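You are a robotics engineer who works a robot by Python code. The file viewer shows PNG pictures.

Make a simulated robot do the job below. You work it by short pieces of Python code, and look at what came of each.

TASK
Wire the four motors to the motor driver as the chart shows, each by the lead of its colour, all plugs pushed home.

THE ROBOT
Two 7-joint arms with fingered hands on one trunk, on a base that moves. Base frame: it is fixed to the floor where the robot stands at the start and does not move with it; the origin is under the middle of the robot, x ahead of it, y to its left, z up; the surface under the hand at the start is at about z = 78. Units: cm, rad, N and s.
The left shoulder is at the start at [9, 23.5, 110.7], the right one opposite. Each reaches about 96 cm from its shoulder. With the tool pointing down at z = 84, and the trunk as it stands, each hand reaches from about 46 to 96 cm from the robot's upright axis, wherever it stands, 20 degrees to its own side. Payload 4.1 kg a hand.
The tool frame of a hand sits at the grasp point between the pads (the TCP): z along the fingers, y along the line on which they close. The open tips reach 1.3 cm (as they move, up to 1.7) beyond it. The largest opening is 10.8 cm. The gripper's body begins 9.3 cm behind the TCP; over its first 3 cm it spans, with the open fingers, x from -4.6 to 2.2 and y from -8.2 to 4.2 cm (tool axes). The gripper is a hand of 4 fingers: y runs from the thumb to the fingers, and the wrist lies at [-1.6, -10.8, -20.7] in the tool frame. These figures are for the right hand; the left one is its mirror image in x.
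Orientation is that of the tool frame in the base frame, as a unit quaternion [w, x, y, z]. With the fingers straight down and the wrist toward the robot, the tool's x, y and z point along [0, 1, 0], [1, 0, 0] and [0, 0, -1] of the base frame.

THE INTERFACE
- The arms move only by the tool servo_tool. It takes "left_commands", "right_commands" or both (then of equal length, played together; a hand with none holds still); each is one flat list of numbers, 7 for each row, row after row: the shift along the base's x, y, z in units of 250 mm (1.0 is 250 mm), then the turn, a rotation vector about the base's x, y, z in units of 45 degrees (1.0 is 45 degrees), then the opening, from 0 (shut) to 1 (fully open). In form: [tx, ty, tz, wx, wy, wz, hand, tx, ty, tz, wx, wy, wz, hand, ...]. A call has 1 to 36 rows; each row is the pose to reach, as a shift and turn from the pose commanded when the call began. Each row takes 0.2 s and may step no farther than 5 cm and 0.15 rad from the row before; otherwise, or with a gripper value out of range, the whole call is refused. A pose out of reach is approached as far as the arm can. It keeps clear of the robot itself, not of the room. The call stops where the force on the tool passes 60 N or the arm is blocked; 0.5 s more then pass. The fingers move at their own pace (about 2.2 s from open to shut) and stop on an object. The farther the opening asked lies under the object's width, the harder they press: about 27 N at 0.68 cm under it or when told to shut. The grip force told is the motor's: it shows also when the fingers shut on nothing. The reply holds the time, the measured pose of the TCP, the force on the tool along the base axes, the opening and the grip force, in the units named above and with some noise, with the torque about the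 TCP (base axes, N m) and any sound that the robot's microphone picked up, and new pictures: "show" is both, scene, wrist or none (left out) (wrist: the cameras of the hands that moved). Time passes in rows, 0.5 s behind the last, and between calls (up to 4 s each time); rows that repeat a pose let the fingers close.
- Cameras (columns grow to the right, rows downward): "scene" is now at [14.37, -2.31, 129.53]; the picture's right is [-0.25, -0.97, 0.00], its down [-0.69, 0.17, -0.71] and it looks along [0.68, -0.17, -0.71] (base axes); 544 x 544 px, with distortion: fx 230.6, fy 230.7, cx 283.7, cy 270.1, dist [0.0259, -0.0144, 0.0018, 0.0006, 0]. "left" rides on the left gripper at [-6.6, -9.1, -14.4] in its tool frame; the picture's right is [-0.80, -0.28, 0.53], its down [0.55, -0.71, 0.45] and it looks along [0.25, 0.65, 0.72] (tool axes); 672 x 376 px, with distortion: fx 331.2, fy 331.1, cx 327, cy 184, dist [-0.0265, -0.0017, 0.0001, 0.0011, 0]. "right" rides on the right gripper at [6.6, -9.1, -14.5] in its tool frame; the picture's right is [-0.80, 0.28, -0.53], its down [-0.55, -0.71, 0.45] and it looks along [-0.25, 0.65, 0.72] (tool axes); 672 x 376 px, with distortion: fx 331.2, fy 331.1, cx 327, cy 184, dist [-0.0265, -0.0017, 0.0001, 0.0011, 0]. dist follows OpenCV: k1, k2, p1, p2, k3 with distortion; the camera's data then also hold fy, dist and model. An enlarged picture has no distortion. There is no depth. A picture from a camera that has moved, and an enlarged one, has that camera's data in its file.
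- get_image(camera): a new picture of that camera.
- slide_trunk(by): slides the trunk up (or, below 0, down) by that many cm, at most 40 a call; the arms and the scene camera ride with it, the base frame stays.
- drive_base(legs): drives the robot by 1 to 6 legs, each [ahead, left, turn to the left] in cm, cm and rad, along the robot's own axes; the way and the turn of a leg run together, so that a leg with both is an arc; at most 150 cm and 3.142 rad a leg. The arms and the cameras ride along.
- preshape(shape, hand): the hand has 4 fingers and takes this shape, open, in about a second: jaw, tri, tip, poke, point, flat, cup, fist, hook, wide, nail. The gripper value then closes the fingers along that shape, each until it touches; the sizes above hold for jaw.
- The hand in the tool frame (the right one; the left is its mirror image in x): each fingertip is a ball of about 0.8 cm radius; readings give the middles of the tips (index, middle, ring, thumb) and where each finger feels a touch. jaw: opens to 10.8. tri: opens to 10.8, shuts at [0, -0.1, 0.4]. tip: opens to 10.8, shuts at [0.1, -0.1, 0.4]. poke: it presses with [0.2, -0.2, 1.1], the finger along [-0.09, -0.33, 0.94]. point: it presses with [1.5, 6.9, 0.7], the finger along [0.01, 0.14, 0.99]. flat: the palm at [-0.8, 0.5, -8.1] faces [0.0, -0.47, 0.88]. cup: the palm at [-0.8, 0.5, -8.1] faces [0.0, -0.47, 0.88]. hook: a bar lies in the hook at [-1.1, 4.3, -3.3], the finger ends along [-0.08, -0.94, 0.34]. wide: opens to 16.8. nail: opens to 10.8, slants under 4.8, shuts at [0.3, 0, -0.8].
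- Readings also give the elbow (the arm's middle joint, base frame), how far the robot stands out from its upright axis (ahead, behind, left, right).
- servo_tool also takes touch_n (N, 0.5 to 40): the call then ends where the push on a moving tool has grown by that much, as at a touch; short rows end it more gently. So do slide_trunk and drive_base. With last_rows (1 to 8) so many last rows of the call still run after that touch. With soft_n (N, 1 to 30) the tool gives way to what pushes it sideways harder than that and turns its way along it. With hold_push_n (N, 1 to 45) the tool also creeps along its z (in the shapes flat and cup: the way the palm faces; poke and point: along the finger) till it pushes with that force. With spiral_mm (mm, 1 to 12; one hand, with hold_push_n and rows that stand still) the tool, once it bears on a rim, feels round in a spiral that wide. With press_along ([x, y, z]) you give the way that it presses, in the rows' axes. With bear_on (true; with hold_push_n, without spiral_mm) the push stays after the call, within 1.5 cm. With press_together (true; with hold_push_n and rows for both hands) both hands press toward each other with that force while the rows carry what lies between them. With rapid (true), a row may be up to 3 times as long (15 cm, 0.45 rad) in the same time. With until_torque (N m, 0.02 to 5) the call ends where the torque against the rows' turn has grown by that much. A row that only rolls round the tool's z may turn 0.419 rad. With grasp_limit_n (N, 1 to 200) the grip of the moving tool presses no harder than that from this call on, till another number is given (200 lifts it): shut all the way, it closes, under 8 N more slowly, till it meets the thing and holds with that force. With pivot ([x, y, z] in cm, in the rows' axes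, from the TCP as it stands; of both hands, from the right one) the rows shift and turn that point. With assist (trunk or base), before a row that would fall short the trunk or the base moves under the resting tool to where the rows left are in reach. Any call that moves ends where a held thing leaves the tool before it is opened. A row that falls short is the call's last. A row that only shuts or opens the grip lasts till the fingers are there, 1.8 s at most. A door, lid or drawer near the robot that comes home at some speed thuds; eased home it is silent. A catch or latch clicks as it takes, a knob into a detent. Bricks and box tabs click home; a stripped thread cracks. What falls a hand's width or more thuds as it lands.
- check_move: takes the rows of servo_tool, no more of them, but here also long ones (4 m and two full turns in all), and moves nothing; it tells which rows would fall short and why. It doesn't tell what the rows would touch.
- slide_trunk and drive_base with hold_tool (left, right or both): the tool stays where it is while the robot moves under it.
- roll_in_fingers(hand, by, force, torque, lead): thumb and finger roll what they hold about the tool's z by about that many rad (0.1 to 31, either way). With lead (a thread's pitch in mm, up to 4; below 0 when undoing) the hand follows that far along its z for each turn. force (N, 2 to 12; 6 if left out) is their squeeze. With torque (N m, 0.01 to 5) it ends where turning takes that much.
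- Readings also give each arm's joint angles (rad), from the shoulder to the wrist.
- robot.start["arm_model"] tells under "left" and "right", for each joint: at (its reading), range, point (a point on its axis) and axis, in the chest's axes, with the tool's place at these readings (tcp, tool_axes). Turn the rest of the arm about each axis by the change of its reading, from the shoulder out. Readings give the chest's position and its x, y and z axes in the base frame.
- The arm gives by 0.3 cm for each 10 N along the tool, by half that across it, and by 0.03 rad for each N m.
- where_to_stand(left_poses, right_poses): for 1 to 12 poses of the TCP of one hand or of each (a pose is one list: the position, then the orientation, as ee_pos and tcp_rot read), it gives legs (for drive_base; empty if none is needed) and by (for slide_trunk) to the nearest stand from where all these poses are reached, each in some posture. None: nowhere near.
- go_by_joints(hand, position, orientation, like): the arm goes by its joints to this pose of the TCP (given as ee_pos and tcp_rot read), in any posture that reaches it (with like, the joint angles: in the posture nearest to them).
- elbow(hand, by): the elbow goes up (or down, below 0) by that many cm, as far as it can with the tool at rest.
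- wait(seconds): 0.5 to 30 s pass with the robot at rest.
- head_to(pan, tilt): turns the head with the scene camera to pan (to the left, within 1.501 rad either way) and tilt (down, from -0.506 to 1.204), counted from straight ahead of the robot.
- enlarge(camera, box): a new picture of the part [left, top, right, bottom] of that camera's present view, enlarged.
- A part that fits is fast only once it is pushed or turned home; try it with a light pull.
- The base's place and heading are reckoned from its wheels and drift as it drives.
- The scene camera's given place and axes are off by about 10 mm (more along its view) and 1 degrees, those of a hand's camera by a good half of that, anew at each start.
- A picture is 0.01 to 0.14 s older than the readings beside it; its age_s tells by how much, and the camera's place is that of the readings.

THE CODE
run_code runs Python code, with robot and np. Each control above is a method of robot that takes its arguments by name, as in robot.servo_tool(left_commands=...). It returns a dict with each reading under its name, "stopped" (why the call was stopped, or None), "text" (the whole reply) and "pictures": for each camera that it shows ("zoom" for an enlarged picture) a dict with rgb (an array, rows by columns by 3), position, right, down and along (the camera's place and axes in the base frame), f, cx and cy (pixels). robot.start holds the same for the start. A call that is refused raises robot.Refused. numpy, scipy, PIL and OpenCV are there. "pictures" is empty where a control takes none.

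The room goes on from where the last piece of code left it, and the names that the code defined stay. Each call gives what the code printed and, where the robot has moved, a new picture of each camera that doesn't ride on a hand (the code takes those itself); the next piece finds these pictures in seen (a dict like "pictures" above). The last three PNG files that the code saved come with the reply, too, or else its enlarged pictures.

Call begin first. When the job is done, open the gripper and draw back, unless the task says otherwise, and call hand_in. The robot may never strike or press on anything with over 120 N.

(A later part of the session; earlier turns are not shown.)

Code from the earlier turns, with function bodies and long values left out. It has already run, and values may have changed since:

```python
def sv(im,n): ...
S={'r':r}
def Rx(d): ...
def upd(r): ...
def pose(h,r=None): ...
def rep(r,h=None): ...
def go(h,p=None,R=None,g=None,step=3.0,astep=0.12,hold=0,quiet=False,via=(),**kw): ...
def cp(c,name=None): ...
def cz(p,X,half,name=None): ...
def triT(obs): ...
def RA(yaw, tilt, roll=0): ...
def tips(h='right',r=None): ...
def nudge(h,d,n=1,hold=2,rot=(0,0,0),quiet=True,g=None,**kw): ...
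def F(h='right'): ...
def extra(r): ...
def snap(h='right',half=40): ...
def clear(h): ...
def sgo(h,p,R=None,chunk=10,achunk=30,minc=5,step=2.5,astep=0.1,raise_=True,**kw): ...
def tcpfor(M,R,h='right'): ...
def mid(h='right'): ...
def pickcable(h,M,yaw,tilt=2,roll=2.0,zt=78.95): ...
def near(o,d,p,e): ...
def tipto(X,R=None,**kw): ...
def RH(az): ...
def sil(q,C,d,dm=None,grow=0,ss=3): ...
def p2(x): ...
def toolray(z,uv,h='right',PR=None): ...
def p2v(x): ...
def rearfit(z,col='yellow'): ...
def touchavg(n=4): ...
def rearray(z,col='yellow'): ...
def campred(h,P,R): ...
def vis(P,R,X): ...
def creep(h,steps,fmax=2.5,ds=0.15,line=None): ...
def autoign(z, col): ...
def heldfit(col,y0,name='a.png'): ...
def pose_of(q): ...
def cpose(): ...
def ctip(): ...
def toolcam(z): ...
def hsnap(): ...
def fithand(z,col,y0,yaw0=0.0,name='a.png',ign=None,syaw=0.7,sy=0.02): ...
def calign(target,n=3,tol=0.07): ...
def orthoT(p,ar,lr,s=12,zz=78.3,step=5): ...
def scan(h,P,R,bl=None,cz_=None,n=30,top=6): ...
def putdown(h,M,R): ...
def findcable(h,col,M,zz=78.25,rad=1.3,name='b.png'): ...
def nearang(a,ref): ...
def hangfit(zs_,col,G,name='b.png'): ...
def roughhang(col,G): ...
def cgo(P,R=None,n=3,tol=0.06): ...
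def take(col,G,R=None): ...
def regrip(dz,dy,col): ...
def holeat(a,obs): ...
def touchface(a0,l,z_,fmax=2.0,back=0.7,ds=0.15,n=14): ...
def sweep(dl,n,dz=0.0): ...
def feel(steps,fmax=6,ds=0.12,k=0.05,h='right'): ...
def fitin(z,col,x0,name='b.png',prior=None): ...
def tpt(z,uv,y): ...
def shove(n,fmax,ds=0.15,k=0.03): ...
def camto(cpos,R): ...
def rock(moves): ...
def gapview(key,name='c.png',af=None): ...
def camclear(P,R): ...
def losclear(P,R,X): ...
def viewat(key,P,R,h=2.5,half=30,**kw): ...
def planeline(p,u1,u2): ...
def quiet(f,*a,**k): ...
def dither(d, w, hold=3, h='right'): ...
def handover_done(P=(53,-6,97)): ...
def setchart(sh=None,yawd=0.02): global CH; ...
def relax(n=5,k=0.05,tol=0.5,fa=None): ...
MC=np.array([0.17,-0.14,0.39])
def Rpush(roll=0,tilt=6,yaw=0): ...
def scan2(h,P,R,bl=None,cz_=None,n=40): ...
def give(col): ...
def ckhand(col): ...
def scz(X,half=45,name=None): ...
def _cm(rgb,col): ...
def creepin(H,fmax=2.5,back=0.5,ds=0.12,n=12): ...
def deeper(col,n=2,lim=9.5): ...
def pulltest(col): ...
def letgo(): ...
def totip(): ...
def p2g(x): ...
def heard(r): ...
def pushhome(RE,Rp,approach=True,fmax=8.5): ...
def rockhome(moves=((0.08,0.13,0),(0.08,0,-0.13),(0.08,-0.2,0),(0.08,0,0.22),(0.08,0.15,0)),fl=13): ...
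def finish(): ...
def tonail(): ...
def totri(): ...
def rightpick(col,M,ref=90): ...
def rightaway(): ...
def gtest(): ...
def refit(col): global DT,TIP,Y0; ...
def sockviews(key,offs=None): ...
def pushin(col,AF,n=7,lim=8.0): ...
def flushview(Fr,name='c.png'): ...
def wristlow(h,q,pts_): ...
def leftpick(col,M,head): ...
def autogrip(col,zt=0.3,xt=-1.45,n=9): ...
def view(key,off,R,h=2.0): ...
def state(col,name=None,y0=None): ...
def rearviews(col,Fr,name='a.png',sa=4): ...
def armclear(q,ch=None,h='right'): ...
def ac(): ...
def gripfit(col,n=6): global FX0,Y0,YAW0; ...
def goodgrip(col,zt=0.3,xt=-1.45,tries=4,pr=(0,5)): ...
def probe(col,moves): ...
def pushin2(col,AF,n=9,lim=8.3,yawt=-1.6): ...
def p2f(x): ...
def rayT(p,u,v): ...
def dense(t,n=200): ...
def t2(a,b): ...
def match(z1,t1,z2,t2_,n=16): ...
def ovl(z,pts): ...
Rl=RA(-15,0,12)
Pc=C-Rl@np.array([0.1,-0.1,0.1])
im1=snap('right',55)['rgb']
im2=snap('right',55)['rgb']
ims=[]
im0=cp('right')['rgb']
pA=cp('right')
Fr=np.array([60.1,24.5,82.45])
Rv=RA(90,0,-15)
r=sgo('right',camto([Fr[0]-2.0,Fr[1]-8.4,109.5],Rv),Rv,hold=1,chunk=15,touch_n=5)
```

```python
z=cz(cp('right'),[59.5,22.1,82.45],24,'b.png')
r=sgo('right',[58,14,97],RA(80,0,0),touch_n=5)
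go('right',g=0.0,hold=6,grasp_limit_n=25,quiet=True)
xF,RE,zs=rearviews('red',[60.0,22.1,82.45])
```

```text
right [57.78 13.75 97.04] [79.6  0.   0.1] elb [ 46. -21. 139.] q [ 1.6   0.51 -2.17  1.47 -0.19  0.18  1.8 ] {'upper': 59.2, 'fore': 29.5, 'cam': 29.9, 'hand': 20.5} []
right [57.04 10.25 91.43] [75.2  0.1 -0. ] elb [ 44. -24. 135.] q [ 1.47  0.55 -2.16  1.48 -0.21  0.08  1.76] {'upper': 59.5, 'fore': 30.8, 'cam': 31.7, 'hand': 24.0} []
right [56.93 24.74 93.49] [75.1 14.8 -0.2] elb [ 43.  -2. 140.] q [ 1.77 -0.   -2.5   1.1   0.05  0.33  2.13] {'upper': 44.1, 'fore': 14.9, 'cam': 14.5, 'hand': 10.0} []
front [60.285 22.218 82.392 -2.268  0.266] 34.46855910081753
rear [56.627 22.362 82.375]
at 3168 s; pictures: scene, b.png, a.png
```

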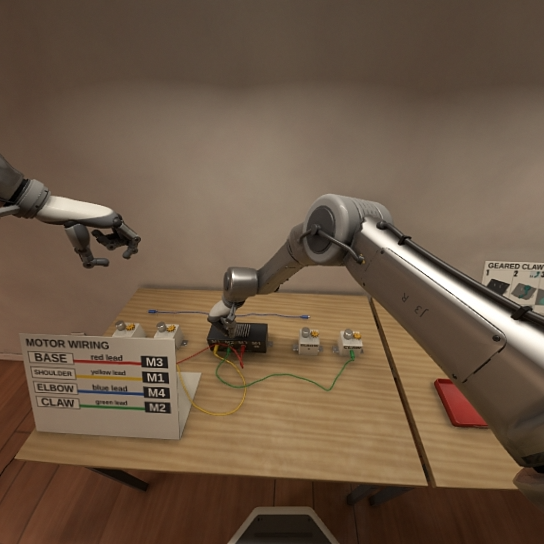

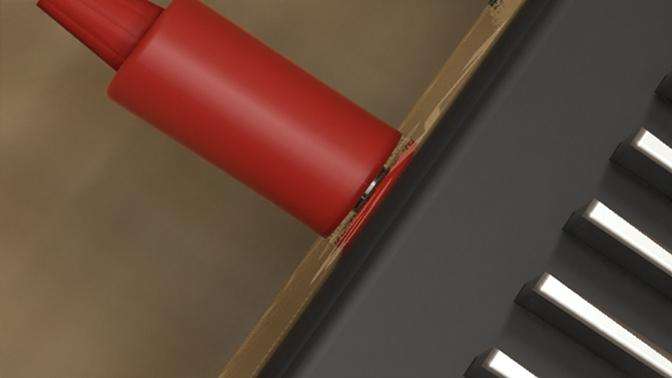

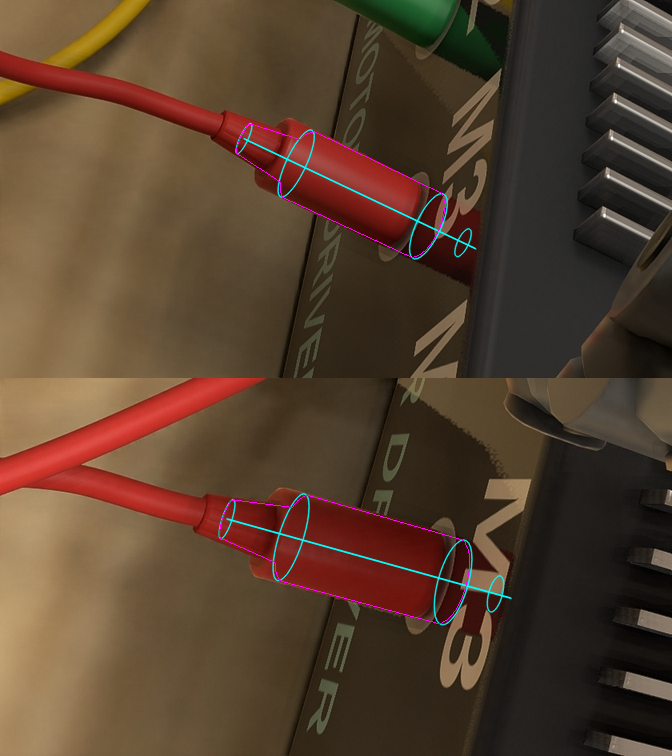

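```python
X,e=triT([(zs[0],219,125),(zs[1],201,134)]); print(X,e)
RE=np.array([X[0],X[1],82.42]); Rp=Rpush(10,5,-2.0)
ok=pushhome(RE,Rp); print(ok)
```

```text
[56.184 22.372 82.426] [0.04 0.04]
right [55.04 22.1  86.78] [87.8 -9.9 -4.9] elb [ 42. -19. 123.] q [ 1.21  0.33 -1.91  1.19 -0.29  0.16  1.48] {'upper': 50.6, 'fore': 21.5, 'cam': 24.0, 'hand': 14.4} []
at [55.124 22.329 82.944] want [55.022 22.435 82.842]
[55.18 22.36 82.81] [-0.7  0.2  0.3] []
[55.31 22.33 82.91] [-1.1 -0.1  0.6] []
[55.62 22.3  82.83] [-2.7 -0.1  0.3] []
[55.48 22.46 82.87] [-3.7 -0.3 -0.1] []
[55.52 22.46 82.85] [-5.1 -0.2  0.3] []
[55.64 22.39 82.78] [-6.8  0.3 -0.3] []
[55.73 22.39 82.73] [-9.4 -0.3  0.2] []
False
at 3185 s; pictures: scene
```

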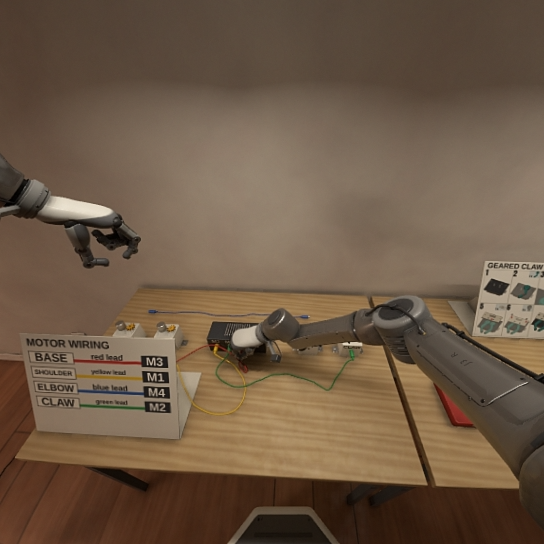

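```python
ok=rockhome(); print(ok); sv(snap('right',70)['rgb'],'a.png')
```

```text
[0.08 0.13 0.  ] [55.8  22.66 82.78] [-12.4  -0.8   1.1] []
[ 0.    0.   -0.13] [55.8  22.43 82.75] [-11.3  -1.6   2. ] []
[ 0.  -0.2  0. ] [55.77 22.42 82.76] [-12.8  -0.1   0.8] []
[0.   0.   0.22] [55.7  22.39 82.78] [-12.5   0.1  -0. ] []
[0.   0.15 0.  ] [55.79 22.59 82.87] [-10.5  -0.9   0.4] []
False
at 3190 s; pictures: scene, a.png
```

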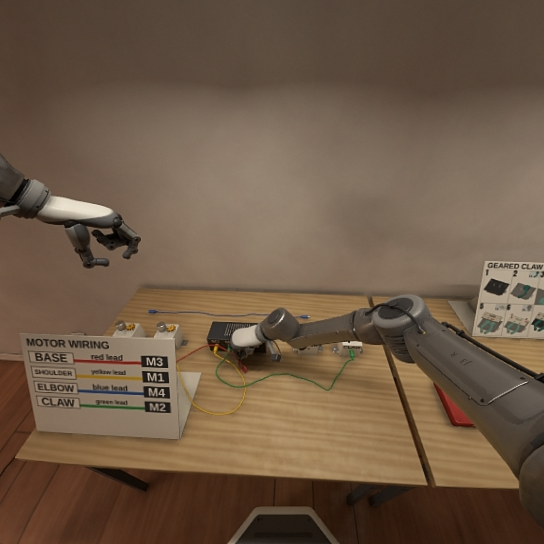

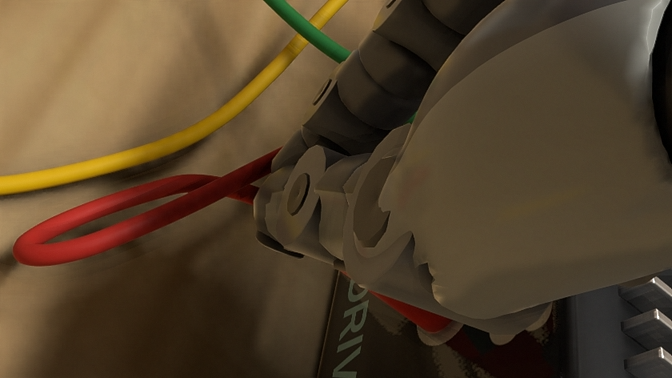

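```python
r=nudge('right',[-0.9,0,0],n=3,hold=1); print(F().round(1)); r=nudge('right',[-0.2,-0.5,4],n=5,hold=1,touch_n=4); im0=snap('right',90)['rgb']
r=nudge('right',[0,-1,6],n=4,hold=0,touch_n=4)
Fr=np.array([60.0,22.2,82.45]); z=flushview(Fr,'c.png'); sv(np.vstack([im0,cp('right')['rgb']]),'a.png')
```

```text
[-0.1 -0.5  1.2]
right [64.68 19.08 93.57] [89.8 14.8  0. ] elb [ 44.  -6. 132.] q [ 1.54  0.07 -2.35  0.66 -0.17  0.74  1.85] {'upper': 43.4, 'fore': 23.3, 'cam': 23.1, 'hand': 18.6} []
at 3204 s; pictures: scene, c.png, a.png
```

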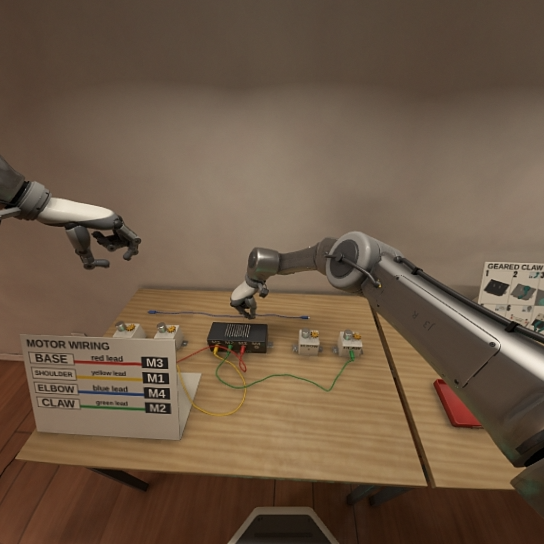

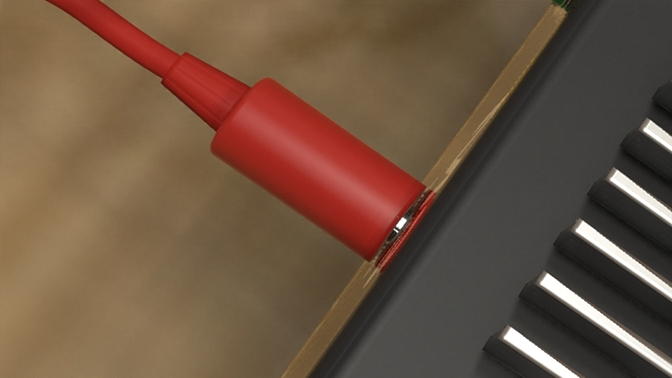

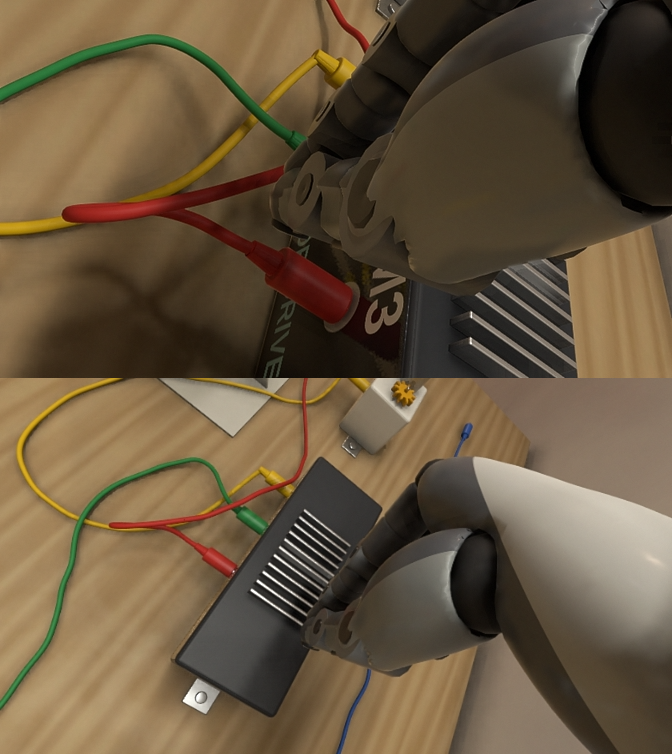

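```python
P1=RE+[-1.25,0,0]-Rp@MC; print(P1)
r=sgo('right',[56,18,92],Rp,touch_n=4)
r=go('right',P1+[0,-3,0],Rp,step=1.0,touch_n=3,hold=1,quiet=True); cgo(P1+[0,-3,0]); im0=snap('right',70)['rgb']
r=go('right',P1+[0.1,1.3,0],Rp,step=0.4,touch_n=3,hold=2,quiet=True); print(cpose()[0],F().round(1)); im1=snap('right',70)['rgb']
r=go('right',P1+[0,-2,0],Rp,step=0.6,touch_n=3,hold=2,quiet=True); print(cpose()[0],F().round(1)); im2=snap('right',70)['rgb']
sv(np.vstack([im0,im1,im2]),'a.png')
```

```text
[55.072 22.435 82.842]
right [55.92 17.79 92.09] [ 88.2 -10.   -5.1] elb [ 43. -23. 128.] q [ 1.28  0.48 -1.9   1.35 -0.41  0.18  1.6 ] {'upper': 56.5, 'fore': 26.5, 'cam': 28.5, 'hand': 17.4} []
at [55.086 19.425 82.825] want [55.072 19.435 82.842]
stopped: stopped in row 9 (right hand): the force on the tool changed by as much as was asked; the commanded pose now lies on the row's line, as far along as the tool got t 3221.0
  right P [55.21 22.07 82.7 ] ypr [ 87.7 -10.   -5.2] F [ 0.1 -0.7  0.1] Tq [-0.03  0.01  0.  ] w 0.0 g 25.2 elb [ 40. -17. 119.]
  >> right joints allow a turn about the tool's z of: [2.793, -0.873]
  >> stopped in row 9 (right hand): the force on the tool changed by as much as was asked; the commanded pose now lies on the row's line, as far along as the tool got
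[55.275 22.162 82.683] [ 0.1 -0.7  0.1]
[55.068 20.478 82.933] [-0.1 -0.1 -0.1]
at 3224 s; pictures: scene, a.png
```

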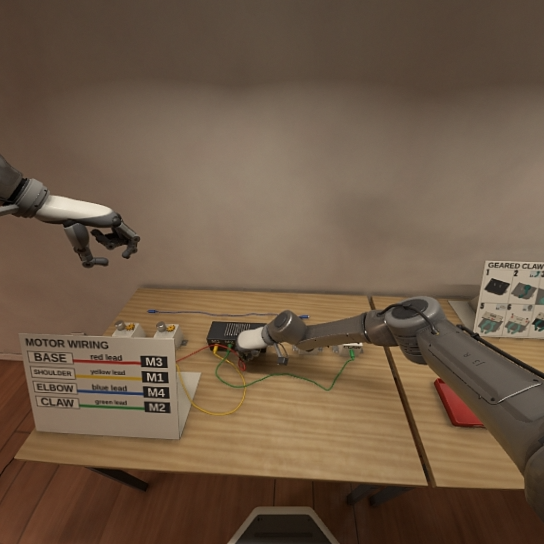

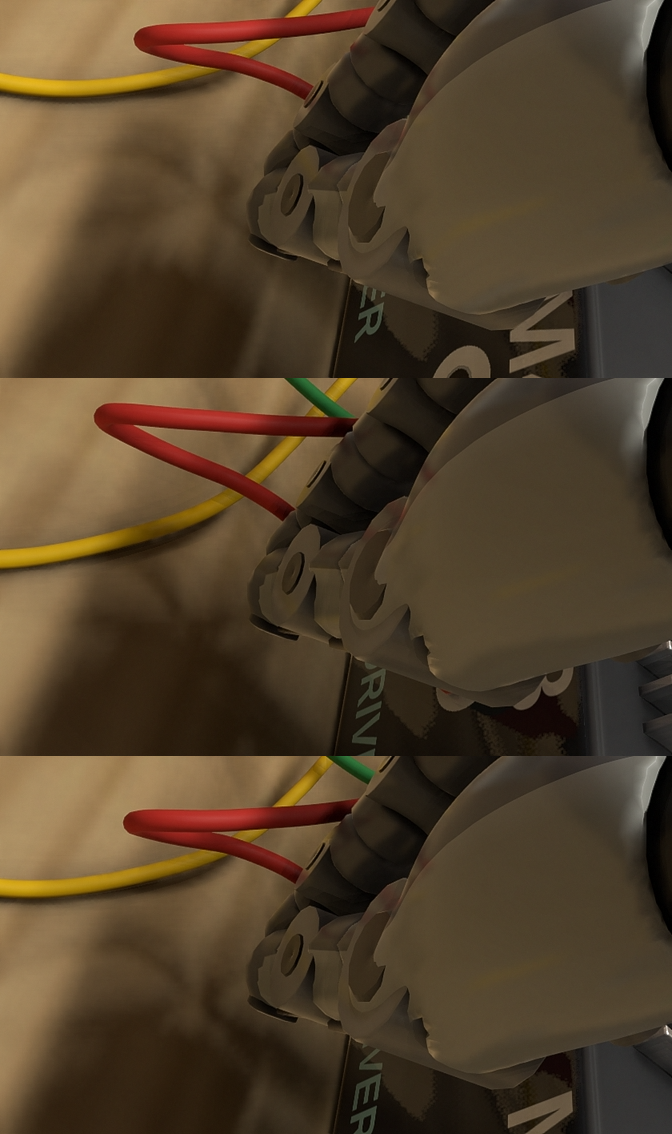

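```python
r=go('right',P1+[0,-2,4],Rp,step=0.8,touch_n=3,hold=0,quiet=True)
r=go('right',g=0.15,hold=3,quiet=True,grasp_limit_n=6)
MP=np.array([0.15,-0.03,0.33]); Rp=Rpush(10,6,-2.0); Xr=np.array([56.4,22.36,82.42]); Pq=Xr-Rp@MP
r=go('right',Pq+Rp@np.array([0,0,-3]),Rp,step=0.8,touch_n=3,hold=1,quiet=True); cgo(Pq+Rp@np.array([0,0,-3])); im0=snap('right',55)['rgb']
r=go('right',Pq,Rp,step=0.4,touch_n=3,hold=1,quiet=True); cgo(Pq); print(F().round(1),S['r'].get('right_touch'))
z=snap('right',55); sv(np.vstack([im0,ovl(z,[Xr,RE,RE+[1,-0.03,0]])]),'a.png')
```

```text
at [56.046 21.801 85.96 ] want [56.182 21.819 85.702]
at [56.492 22.311 82.776] want [56.514 22.326 82.764]
[ 1.  -0.2  0. ] None
at 3236 s; pictures: scene, a.png
```

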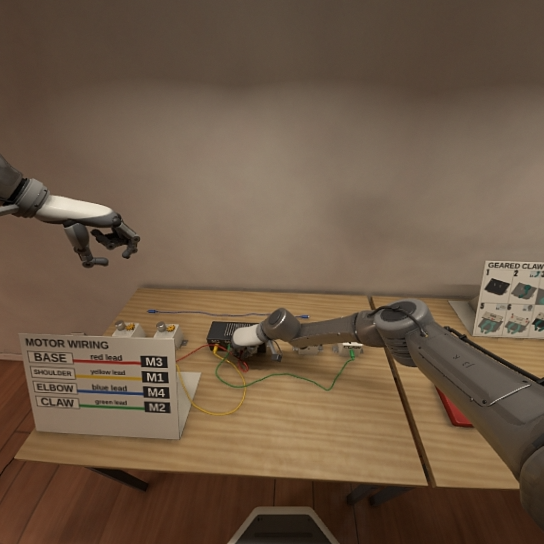

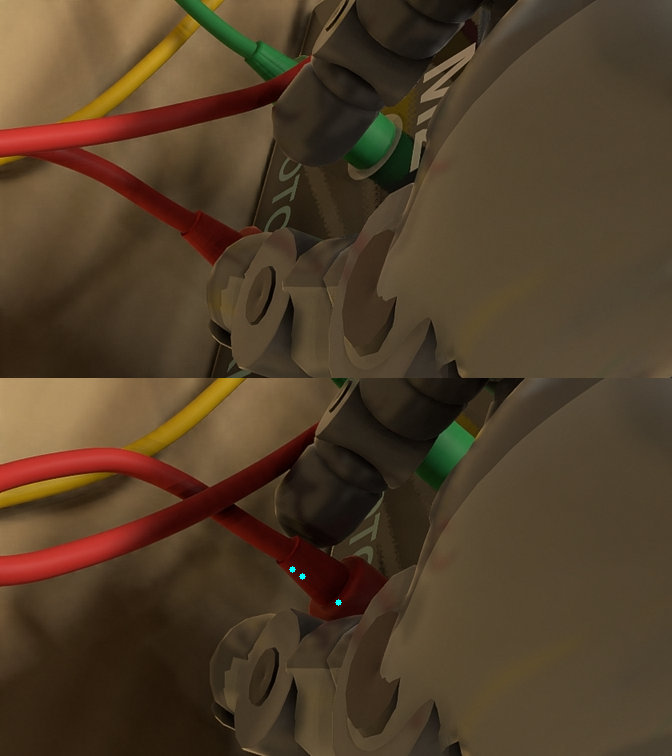

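```python
r=nudge('right',[0,0.15,0],hold=2)
r=go('right',g=0.0,hold=6,grasp_limit_n=6,quiet=True); print(r['right_fingertips'],r.get('right_touch'),F().round(1),r['right_gripper_width'])
relax(4,tol=0.6); r=S['r']; print(r['right_fingertips'],r.get('right_touch'),F().round(1),cpose()[0])
sv(snap('right',55)['rgb'],'a.png')
```

```text
[[0.24, 0.65, 0.47], [-0.91, -0.32, -6.28], [-2.73, -0.49, -6.91], [0.06, -1.15, 0.41]] [[0.21, 0.08, 0.5], None, None, [0.02, -0.56, 0.27]] [-0.1 -0.   0.3] 0.0
[[0.24, 0.65, 0.47], [-0.91, -0.32, -6.28], [-2.73, -0.49, -6.91], [0.06, -1.15, 0.41]] [[0.21, 0.08, 0.5], None, None, [0.02, -0.56, 0.27]] [-0.1 -0.   0.3] [56.465 22.505 82.765]
at 3239 s; pictures: scene, a.png
```

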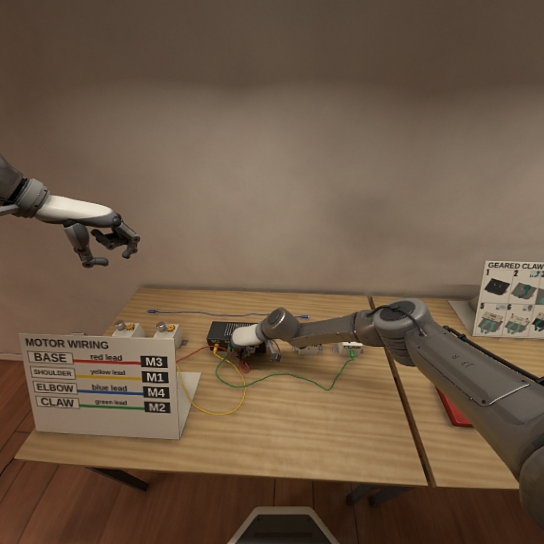

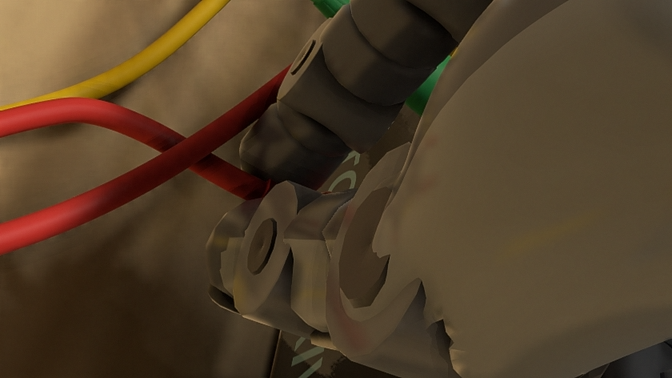

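```python
r=go('right',g=0.0,hold=4,grasp_limit_n=12,quiet=True); print(r.get('right_touch'),F().round(1))
f=F()
for i in range(12):
    lat=np.where(np.abs(f[1:])>0.6,np.clip(0.04*f[1:],-0.1,0.1),0)
    r=nudge('right',[0.11,lat[0],lat[1]],hold=3); f=F(); print(cpose()[0].round(2),f.round(1),r['right_fingertips'][0],r['right_fingertips'][3],r.get('right_touch'),extra(r))
    if -f[0]>11 or heard(r) or not r.get('right_touch'): break
```

```text
[None, None, None, [0.02, -0.16, 0.3]] [-1.6 -1.   0.2]
[56.05 22.59 82.66] [-12.2  -0.1  -0.2] [0.22, 0.03, 0.3] [0.05, -0.84, 0.18] [[-0.09, -0.21, 0.3], None, None, None] []
at 3242 s; pictures: scene
```

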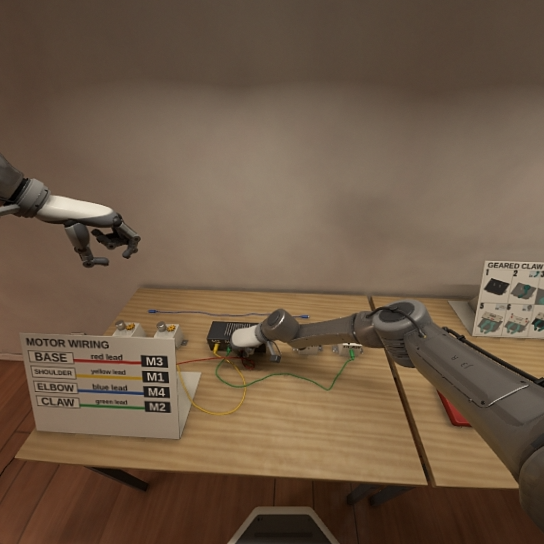

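```python
z=snap('right',80); sv(np.vstack([z['rgb'],cp('right')['rgb']]),'a.png')
r=robot.enlarge(camera='scene',box=[170,300,320,420]); sv(r['pictures']['zoom']['rgb'],'b.png')
```

```text
at 3242 s; pictures: a.png, b.png
```

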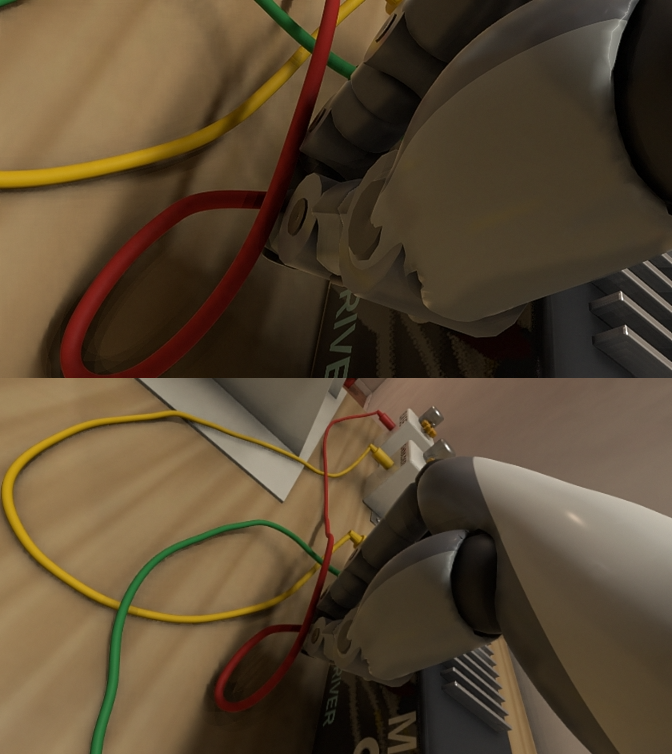

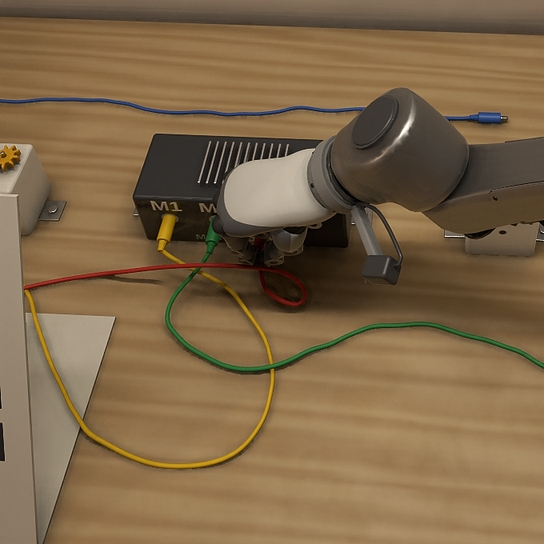

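```python
SOUNDS=[]
def upd(r):
    if 'left_ee_pos' in r: S['r']=r
    for ln in r.get('text','').split('\n'):
        if 'heard' in ln: SOUNDS.append((r.get('time'),ln[-80:])); print('   SOUND',ln[-80:])
    return r
for m in ([0,0.08,0],[0,0,0.1],[0,-0.1,0]):
    r=nudge('right',m,hold=2); print(cpose()[0].round(2),F().round(1))
r=nudge('right',[-0.55,0,0],n=2,hold=2); print(cpose()[0].round(2),F().round(1))
r=go('right',g=0.17,hold=3,quiet=True); print(F().round(1)); im0=snap('right',70)['rgb']
r=nudge('right',[0,-0.4,3],n=5,hold=1,touch_n=3); im1=snap('right',70)['rgb']; sv(np.vstack([im0,im1]),'a.png')
```

```text
[56.05 22.59 82.67] [-12.5  -0.4   0.2]
[55.92 22.58 82.67] [-12.9  -0.8  -0.2]
[56.   22.68 82.67] [-13.1   0.3   0.1]
[55.97 22.48 82.65] [-2.7  0.2 -0.1]
[-1.  -0.2 -0.5]
at 3250 s; pictures: scene, a.png
```

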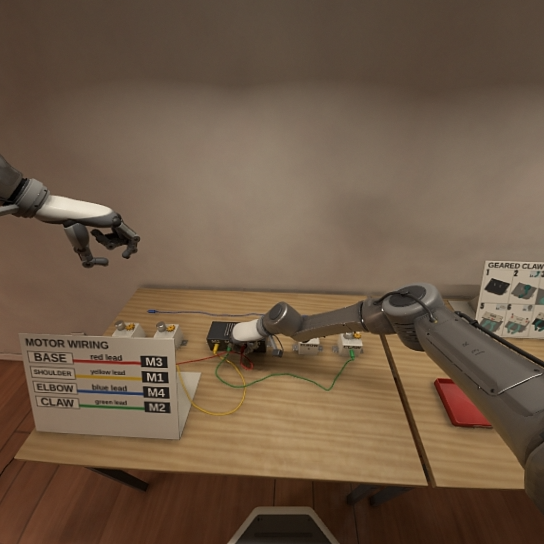

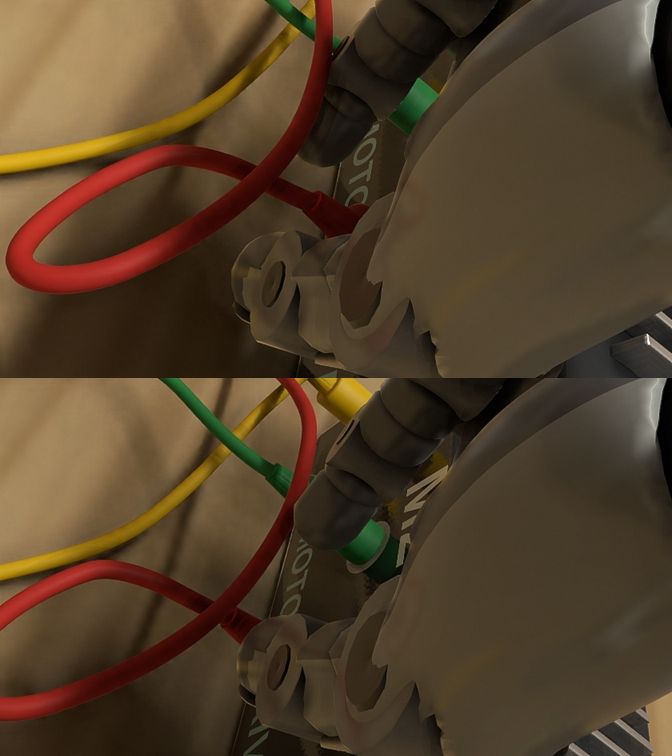

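```python
r=nudge('right',[0.3,-1,6],n=5,hold=0,touch_n=3); im0=snap('right',90)['rgb']
z=flushview(Fr,'c.png'); sv(np.vstack([im0,cp('right')['rgb']]),'a.png')
```

```text
right [64.79 18.81 93.47] [89.8 15.1 -0. ] elb [ 44.  -7. 132.] q [ 1.52  0.08 -2.27  0.65 -0.29  0.76  1.89] {'upper': 43.4, 'fore': 23.2, 'cam': 23.1, 'hand': 18.6} []
at 3257 s; pictures: scene, c.png, a.png
```

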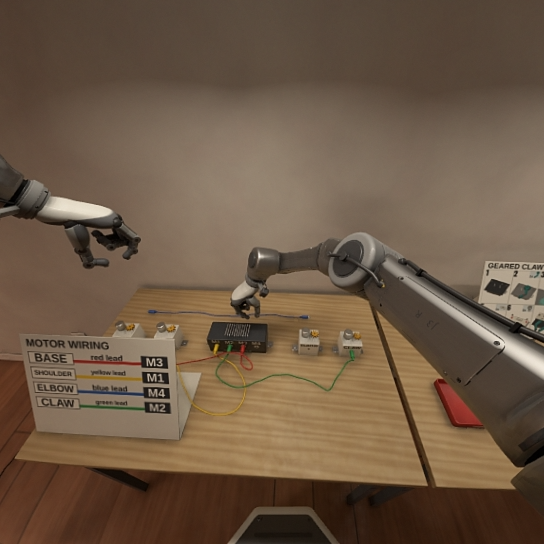

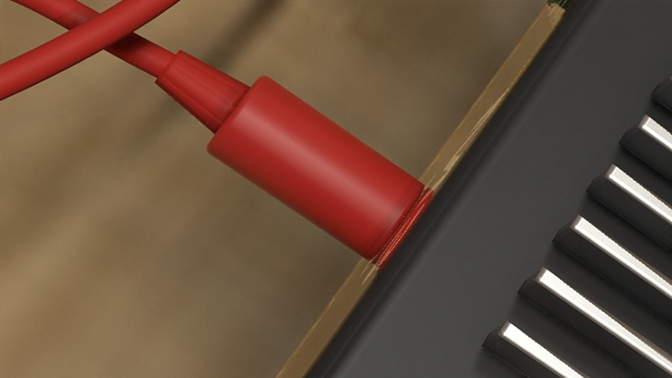

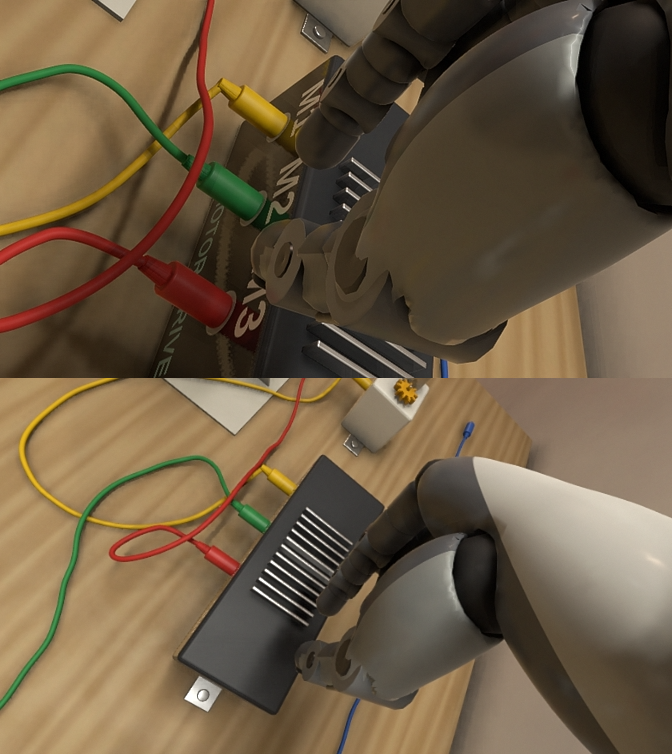

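```python
r=sgo('right',[64,12,102],RA(60,0,0),touch_n=5)
tonail()
r=sgo('right',[72,6,100],RA(5,2,1),touch_n=5,hold=1); upd(robot.wait(seconds=0.5))
p=cp('right','a.png'); sv(orthoT(p,[68,86],[-10,26],s=22),'b.png')
```

```text
right [ 63.93  12.16 101.86] [59.7  0.   0. ] elb [ 45. -20. 144.] q [ 1.71  0.52 -2.23  1.4  -0.39  0.12  2.35] {'upper': 60.9, 'fore': 32.9, 'cam': 30.1, 'hand': 25.7} []
right [71.88  5.88 99.98] [ 4.9 -0.8 -2.2] elb [ 45. -11. 147.] q [ 1.87  0.3  -2.54  1.52  0.74 -0.46  2.32] {'upper': 56.2, 'fore': 30.4, 'cam': 26.7, 'hand': 33.0} []
at 3272 s; pictures: scene, a.png, b.png
```

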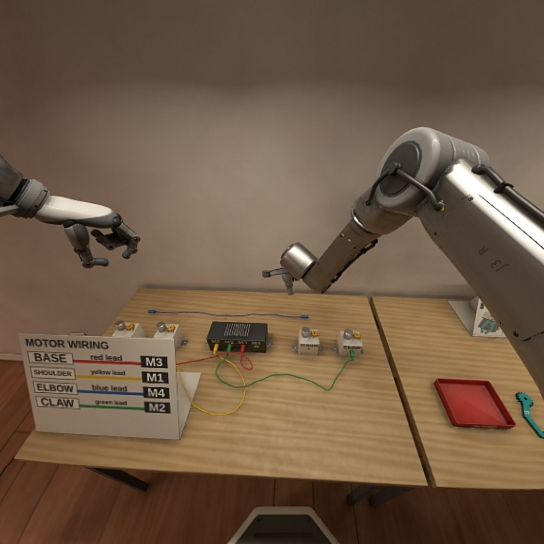

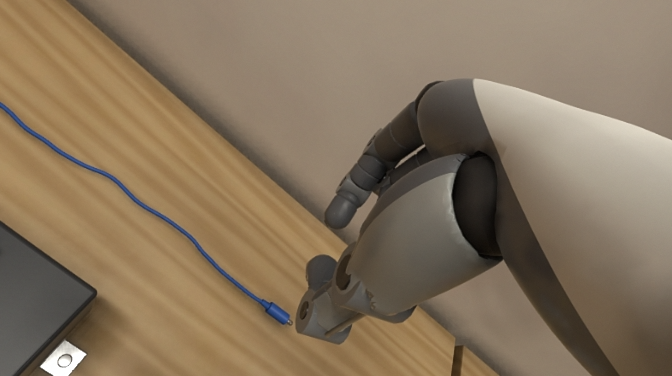

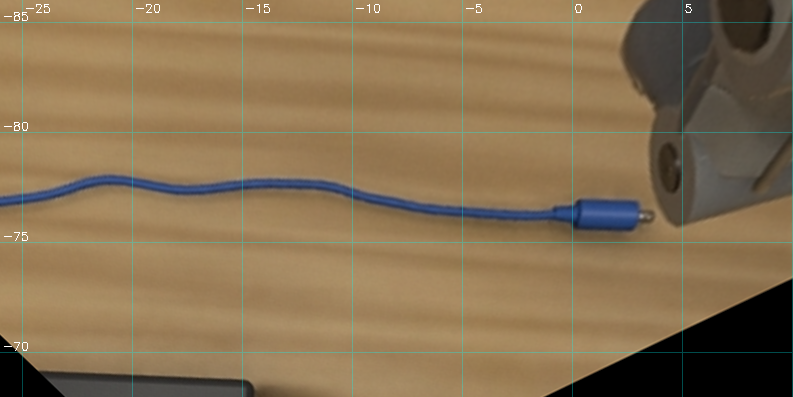

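```python
Rpk=rightpick('blue',[76.7,7.7],ref=0)
```

```text
cable at [76.759  7.696] dir 79.2 width 0.4
right [77.09  7.63 87.09] [-10.4  -1.   -2.2] elb [ 43.  -9. 128.] q [ 1.4   0.1  -2.25  0.87  1.07 -0.7   1.88] {'upper': 43.1, 'fore': 24.8, 'cam': 25.3, 'hand': 27.8} []
cable at [76.843  7.683] dir 79.3 width 0.4
yaw -10.65034266538288
[76.501  7.644 81.085] {'upper': 35.7, 'fore': 24.6, 'cam': 26.8, 'hand': 28.1}
at 3288 s; pictures: scene, b.png, a.png
```

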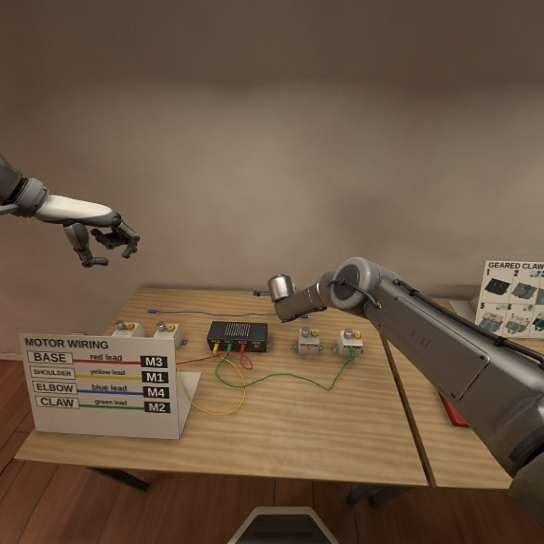

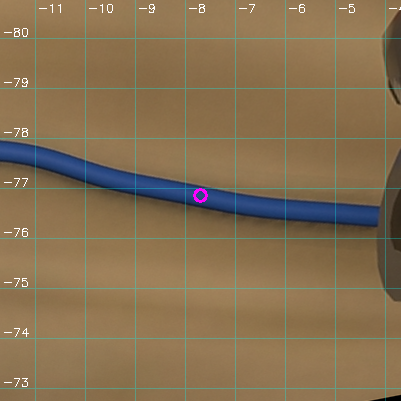

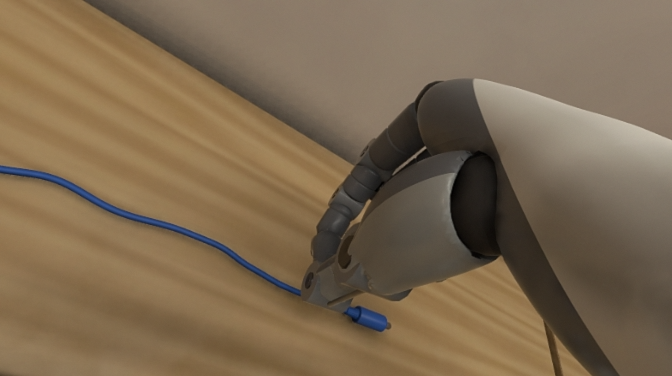

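```python
c=np.array([76.84,7.68]); Rg=RA(-10.6,2,1.0)
r=go('right',g=0.18,hold=2,quiet=True)
r=go('right',tcpfor([c[0],c[1],82],Rg),Rg,step=1.0,touch_n=5,hold=1); print(mid('right'))
r=go('right',tcpfor([c[0],c[1],80.2],Rg),Rg,step=0.5,touch_n=4,hold=2); print(mid('right'),tips()[[0,3]]); print(r['text'][:1500])
cp('right','a.png');
```

```text
stopped: None t 3293.6
  right P [76.86  7.48 81.07] ypr [-10.3  -1.3  -2.1] F [-0.   0.1 -0.8] Tq [-0.03  0.01 -0.01] w 1.99 g 0.0 elb [ 38.  -5. 119.]
  >> right joints allow a turn about the tool's z of: [0.0, -0.524]
[76.876  7.662 81.864]
stopped: None t 3294.4
  right P [76.74  7.53 80.77] ypr [-10.4  -1.3  -2. ] F [-0.   0.1  0. ] Tq [-0.01 -0.   -0.02] w 1.99 g 0.1 elb [ 38.  -4. 120.]
  >> right hand out of reach, approached as far as the arm can: row 2 (row 2: joint 3 at its end (1 is at the shoulder); short by 0.5 cm and 0.0 rad)
  >> right joints allow a turn about the tool's z of: [0.0, -0.524]
[76.756  7.705 81.564] [[78.515  7.421 81.533]
 [74.965  7.987 81.655]]
t: 3294.4
left_ee_pos: [65.31, 17.33, 126.85]
left_tcp_rot: [0.001, 0.992, 0.127, -0.004]
left_ft_force: [0.1, -0.8, -0.8]
left_ft_torque: [0.01, 0.01, 0.0]
left_gripper_width: 2.4
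left_grip_force: 0.1
left_shape: nail
left_fingertips: [[-0.21, 1.98, -0.79], [0.94, -0.38, -5.13], [2.71, -0.7, -5.91], [-0.01, -2.03, -0.96]]
left_joint angles: [1.857, 1.712, -1.958, 1.803, -0.822, 0.833, 2.377]
left_elbow: [41.47, 53.01, 151.07]
right_ee_pos: [72.81, -25.39, 80.77]
right_tcp_rot: [0.018, 0.888, 0.46, -0.01]
right_ft_force: [0.0, 0.1, 0.0]
right_ft_torque: [-0.01, 0.0, -0.02]
right_gripper_width: 1.99
right_grip_force: 0.1
right_shape: nail
right_fingertips: [[0.19, 1.78, -0.73], [-0.87, -0.34, -5.15], [-2.57, -0.84, -5.87], [0.1, -1.81, -0.93]]
right_joint angles: [1.227, -0.11, -2.513, 0.435, 1.426, -0.546, 1.667]
right_elbow: [33.1, -19.51, 119.58]
right hand out of reach, approached as far as the arm can: row 2 (row 2: joint 3 at its end (1 is at the shoulder); short by 0.5 cm and 0.0 rad)
right joints allow a turn about the tool's z of: [0.0, -0.524]
trunk travel left (down, up): [-87.0, 7.0]
robot x, y, heading: [1.18, 7.69, -0.429]
stands out: [85.0, 28.9, 66.4, 31.8]
chest position: [1.67, 7.63, 136.24]
chest axes: [[0.9093, -0.4161, -0.0042], [0.4161, 0.9093, -0.0023], [0.0048, 0.0004, 1.0]]
head pan, tilt: [-0.002, 0.698]
at 3294 s; pictures: scene, a.png
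```

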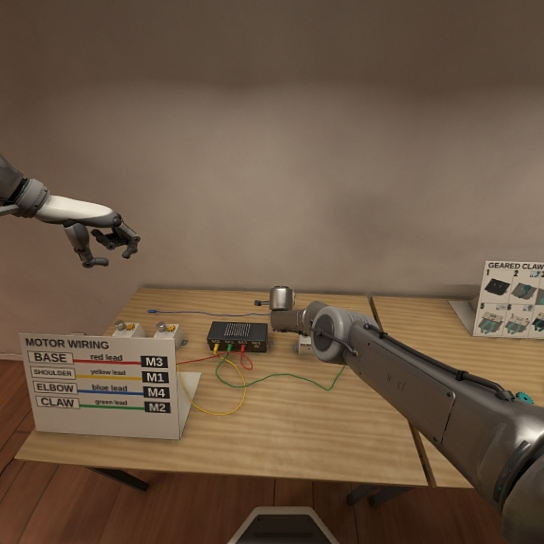

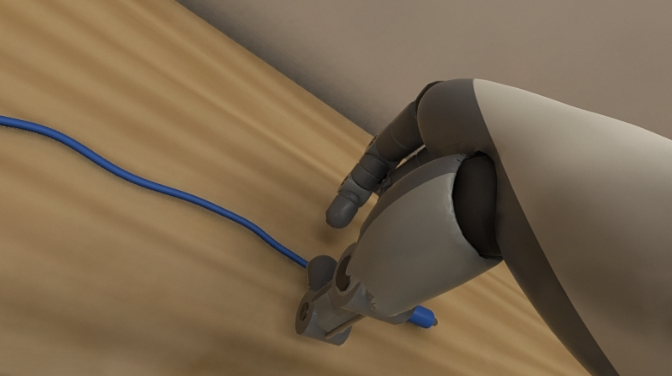

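```python
r=nudge('right',[0,0,3],n=3,hold=0)
r=upd(robot.slide_trunk(by=-7,hold_tool='right')); rep(r,'right'); print(clear('left'),r['chest position'])
c,ang=findcable('right','blue',c); yaw=nearang(ang+90,0)
pickcable('right',c,yaw,roll=1.0)
r=nudge('right',[0,0,5],n=6,hold=1); cp('right','a.png');
```

```text
stopped: None t 3297.1
  right P [76.56  7.31 83.97] ypr [-10.4  -1.3  -2.1] F [ 1.2 -0.1  0. ] Tq [0.02 0.01 0.  ] w 1.99 g 0.0 elb [ 45.  -8. 127.]
{'upper': 43.1, 'fore': 28.6, 'cam': 30.2, 'hand': 19.1} [1.67, 7.53, 129.22]
cable at [76.823  7.684] dir 79.4 width 0.41
stopped: stopped in row 7 (right hand): the force on the tool changed by as much as was asked; the commanded pose now lies on the row's line, as far along as the tool got t 3301.9
  right P [77.02  7.46 78.1 ] ypr [-10.7  -1.   -2.1] F [ 0.1 -0.3  2.6] Tq [ 0.01 -0.03 -0.03] w 1.99 g 0.1 elb [ 42. -10. 117.]
  >> right_touch: [[0.62, 1.31, 0.07], -, -, -]
  >> right joints allow a turn about the tool's z of: [0.175, -0.698]
  >> stopped in row 7 (right hand): the force on the tool changed by as much as was asked; the commanded pose now lies on the row's line, as far along as the tool got
[77.037  7.634 78.894] [[78.694  7.361 78.932]
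 [75.248  7.927 78.994]] {'upper': 39.9, 'fore': 25.4, 'cam': 27.6, 'hand': 28.4}
stopped: None t 3304.6
  right P [76.98  7.61 78.22] ypr [-10.4  -1.   -2.1] F [ 0.4 -0.5  1.7] Tq [-0.02 -0.01 -0.03] w 0.01 g 4.7 elb [ 42.  -9. 117.]
  >> left_mean force: [0.06, -0.1, 0.14]
  >> right_mean force: [-0.12, -0.42, 3.69]
  >> right_touch: [[0.74, 0.28, 0.26], -, -, -]
  >> right joints allow a turn about the tool's z of: [0.175, -0.698]
[76.996  7.792 79.014] [[0.34, 0.57, -0.71], [-0.95, -0.41, -6.12], [-2.72, -0.59, -6.91], [0.23, -0.59, -0.8]]
at 3307 s; pictures: scene, b.png, a.png
```

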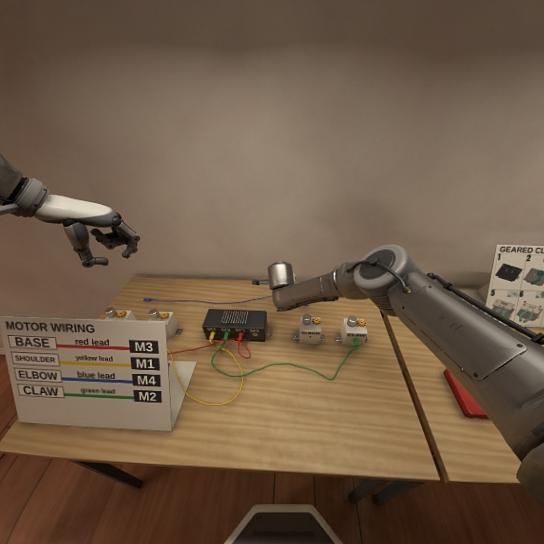

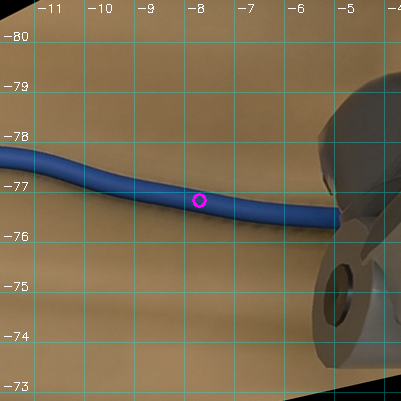

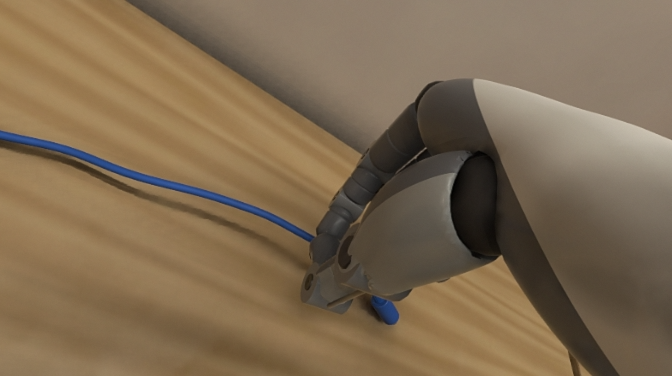

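```python
Rg=RA(-10,2,1)
r=sgo('right',[76.5,8,100],Rg,step=1.5,touch_n=5)
r=upd(robot.slide_trunk(by=7)); print(pose('right')[0])
r=sgo('right',[76,8,122],RA(5,2,5),step=1.5,touch_n=5); cp('right','a.png');
```

```text
right [76.67  8.16 99.81] [-10.2  -1.   -2.1] elb [ 45. -16. 134.] q [ 1.68  0.39 -1.94  1.34  1.09 -0.99  1.78] {'upper': 52.2, 'fore': 27.9, 'cam': 26.7, 'hand': 30.9} []
[ 76.731   8.073 106.72 ]
right [ 76.05   8.07 121.99] [ 5.5 -4.8 -2.3] elb [ 43. -21. 152.] q [ 1.88  0.6  -1.89  1.56  1.15 -0.9   1.52] {'upper': 64.9, 'fore': 42.6, 'cam': 39.4, 'hand': 42.4} []
at 3325 s; pictures: scene, a.png
```

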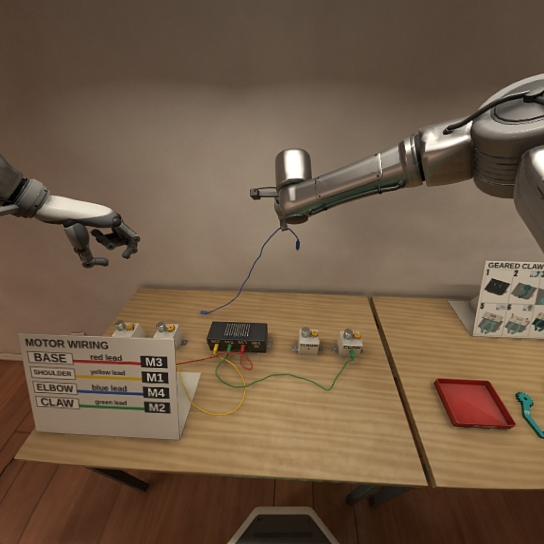

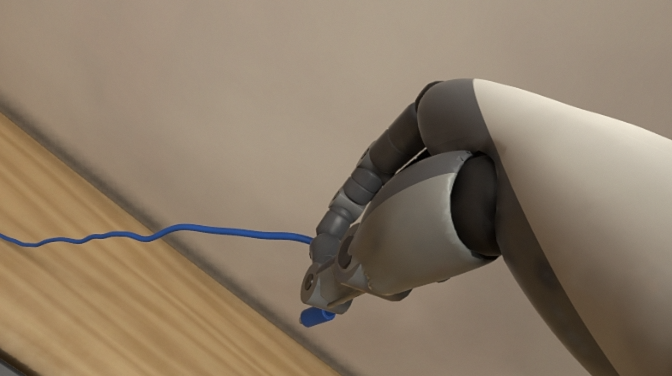

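```python
r=sgo('right',[75,6,134],RA(8,2,10),step=1.0,touch_n=5)
r=sgo('right',[74,5,146],RA(10,2,15),step=0.8,touch_n=5); upd(robot.wait(seconds=2)); cp('right','a.png');
```

```text
right [ 74.98   6.12 134.04] [  8.3 -10.1  -2.1] elb [ 40. -24. 158.] q [ 2.03  0.74 -1.83  1.64  1.22 -0.93  1.41] {'upper': 68.0, 'fore': 52.0, 'cam': 48.9, 'hand': 50.3} []
right [ 74.01   5.16 145.94] [ 10.7 -15.1  -2. ] elb [ 36. -25. 162.] q [ 2.16  0.82 -1.77  1.62  1.35 -0.95  1.25] {'upper': 69.6, 'fore': 61.4, 'cam': 58.6, 'hand': 58.8} []
at 3339 s; pictures: scene, a.png
```

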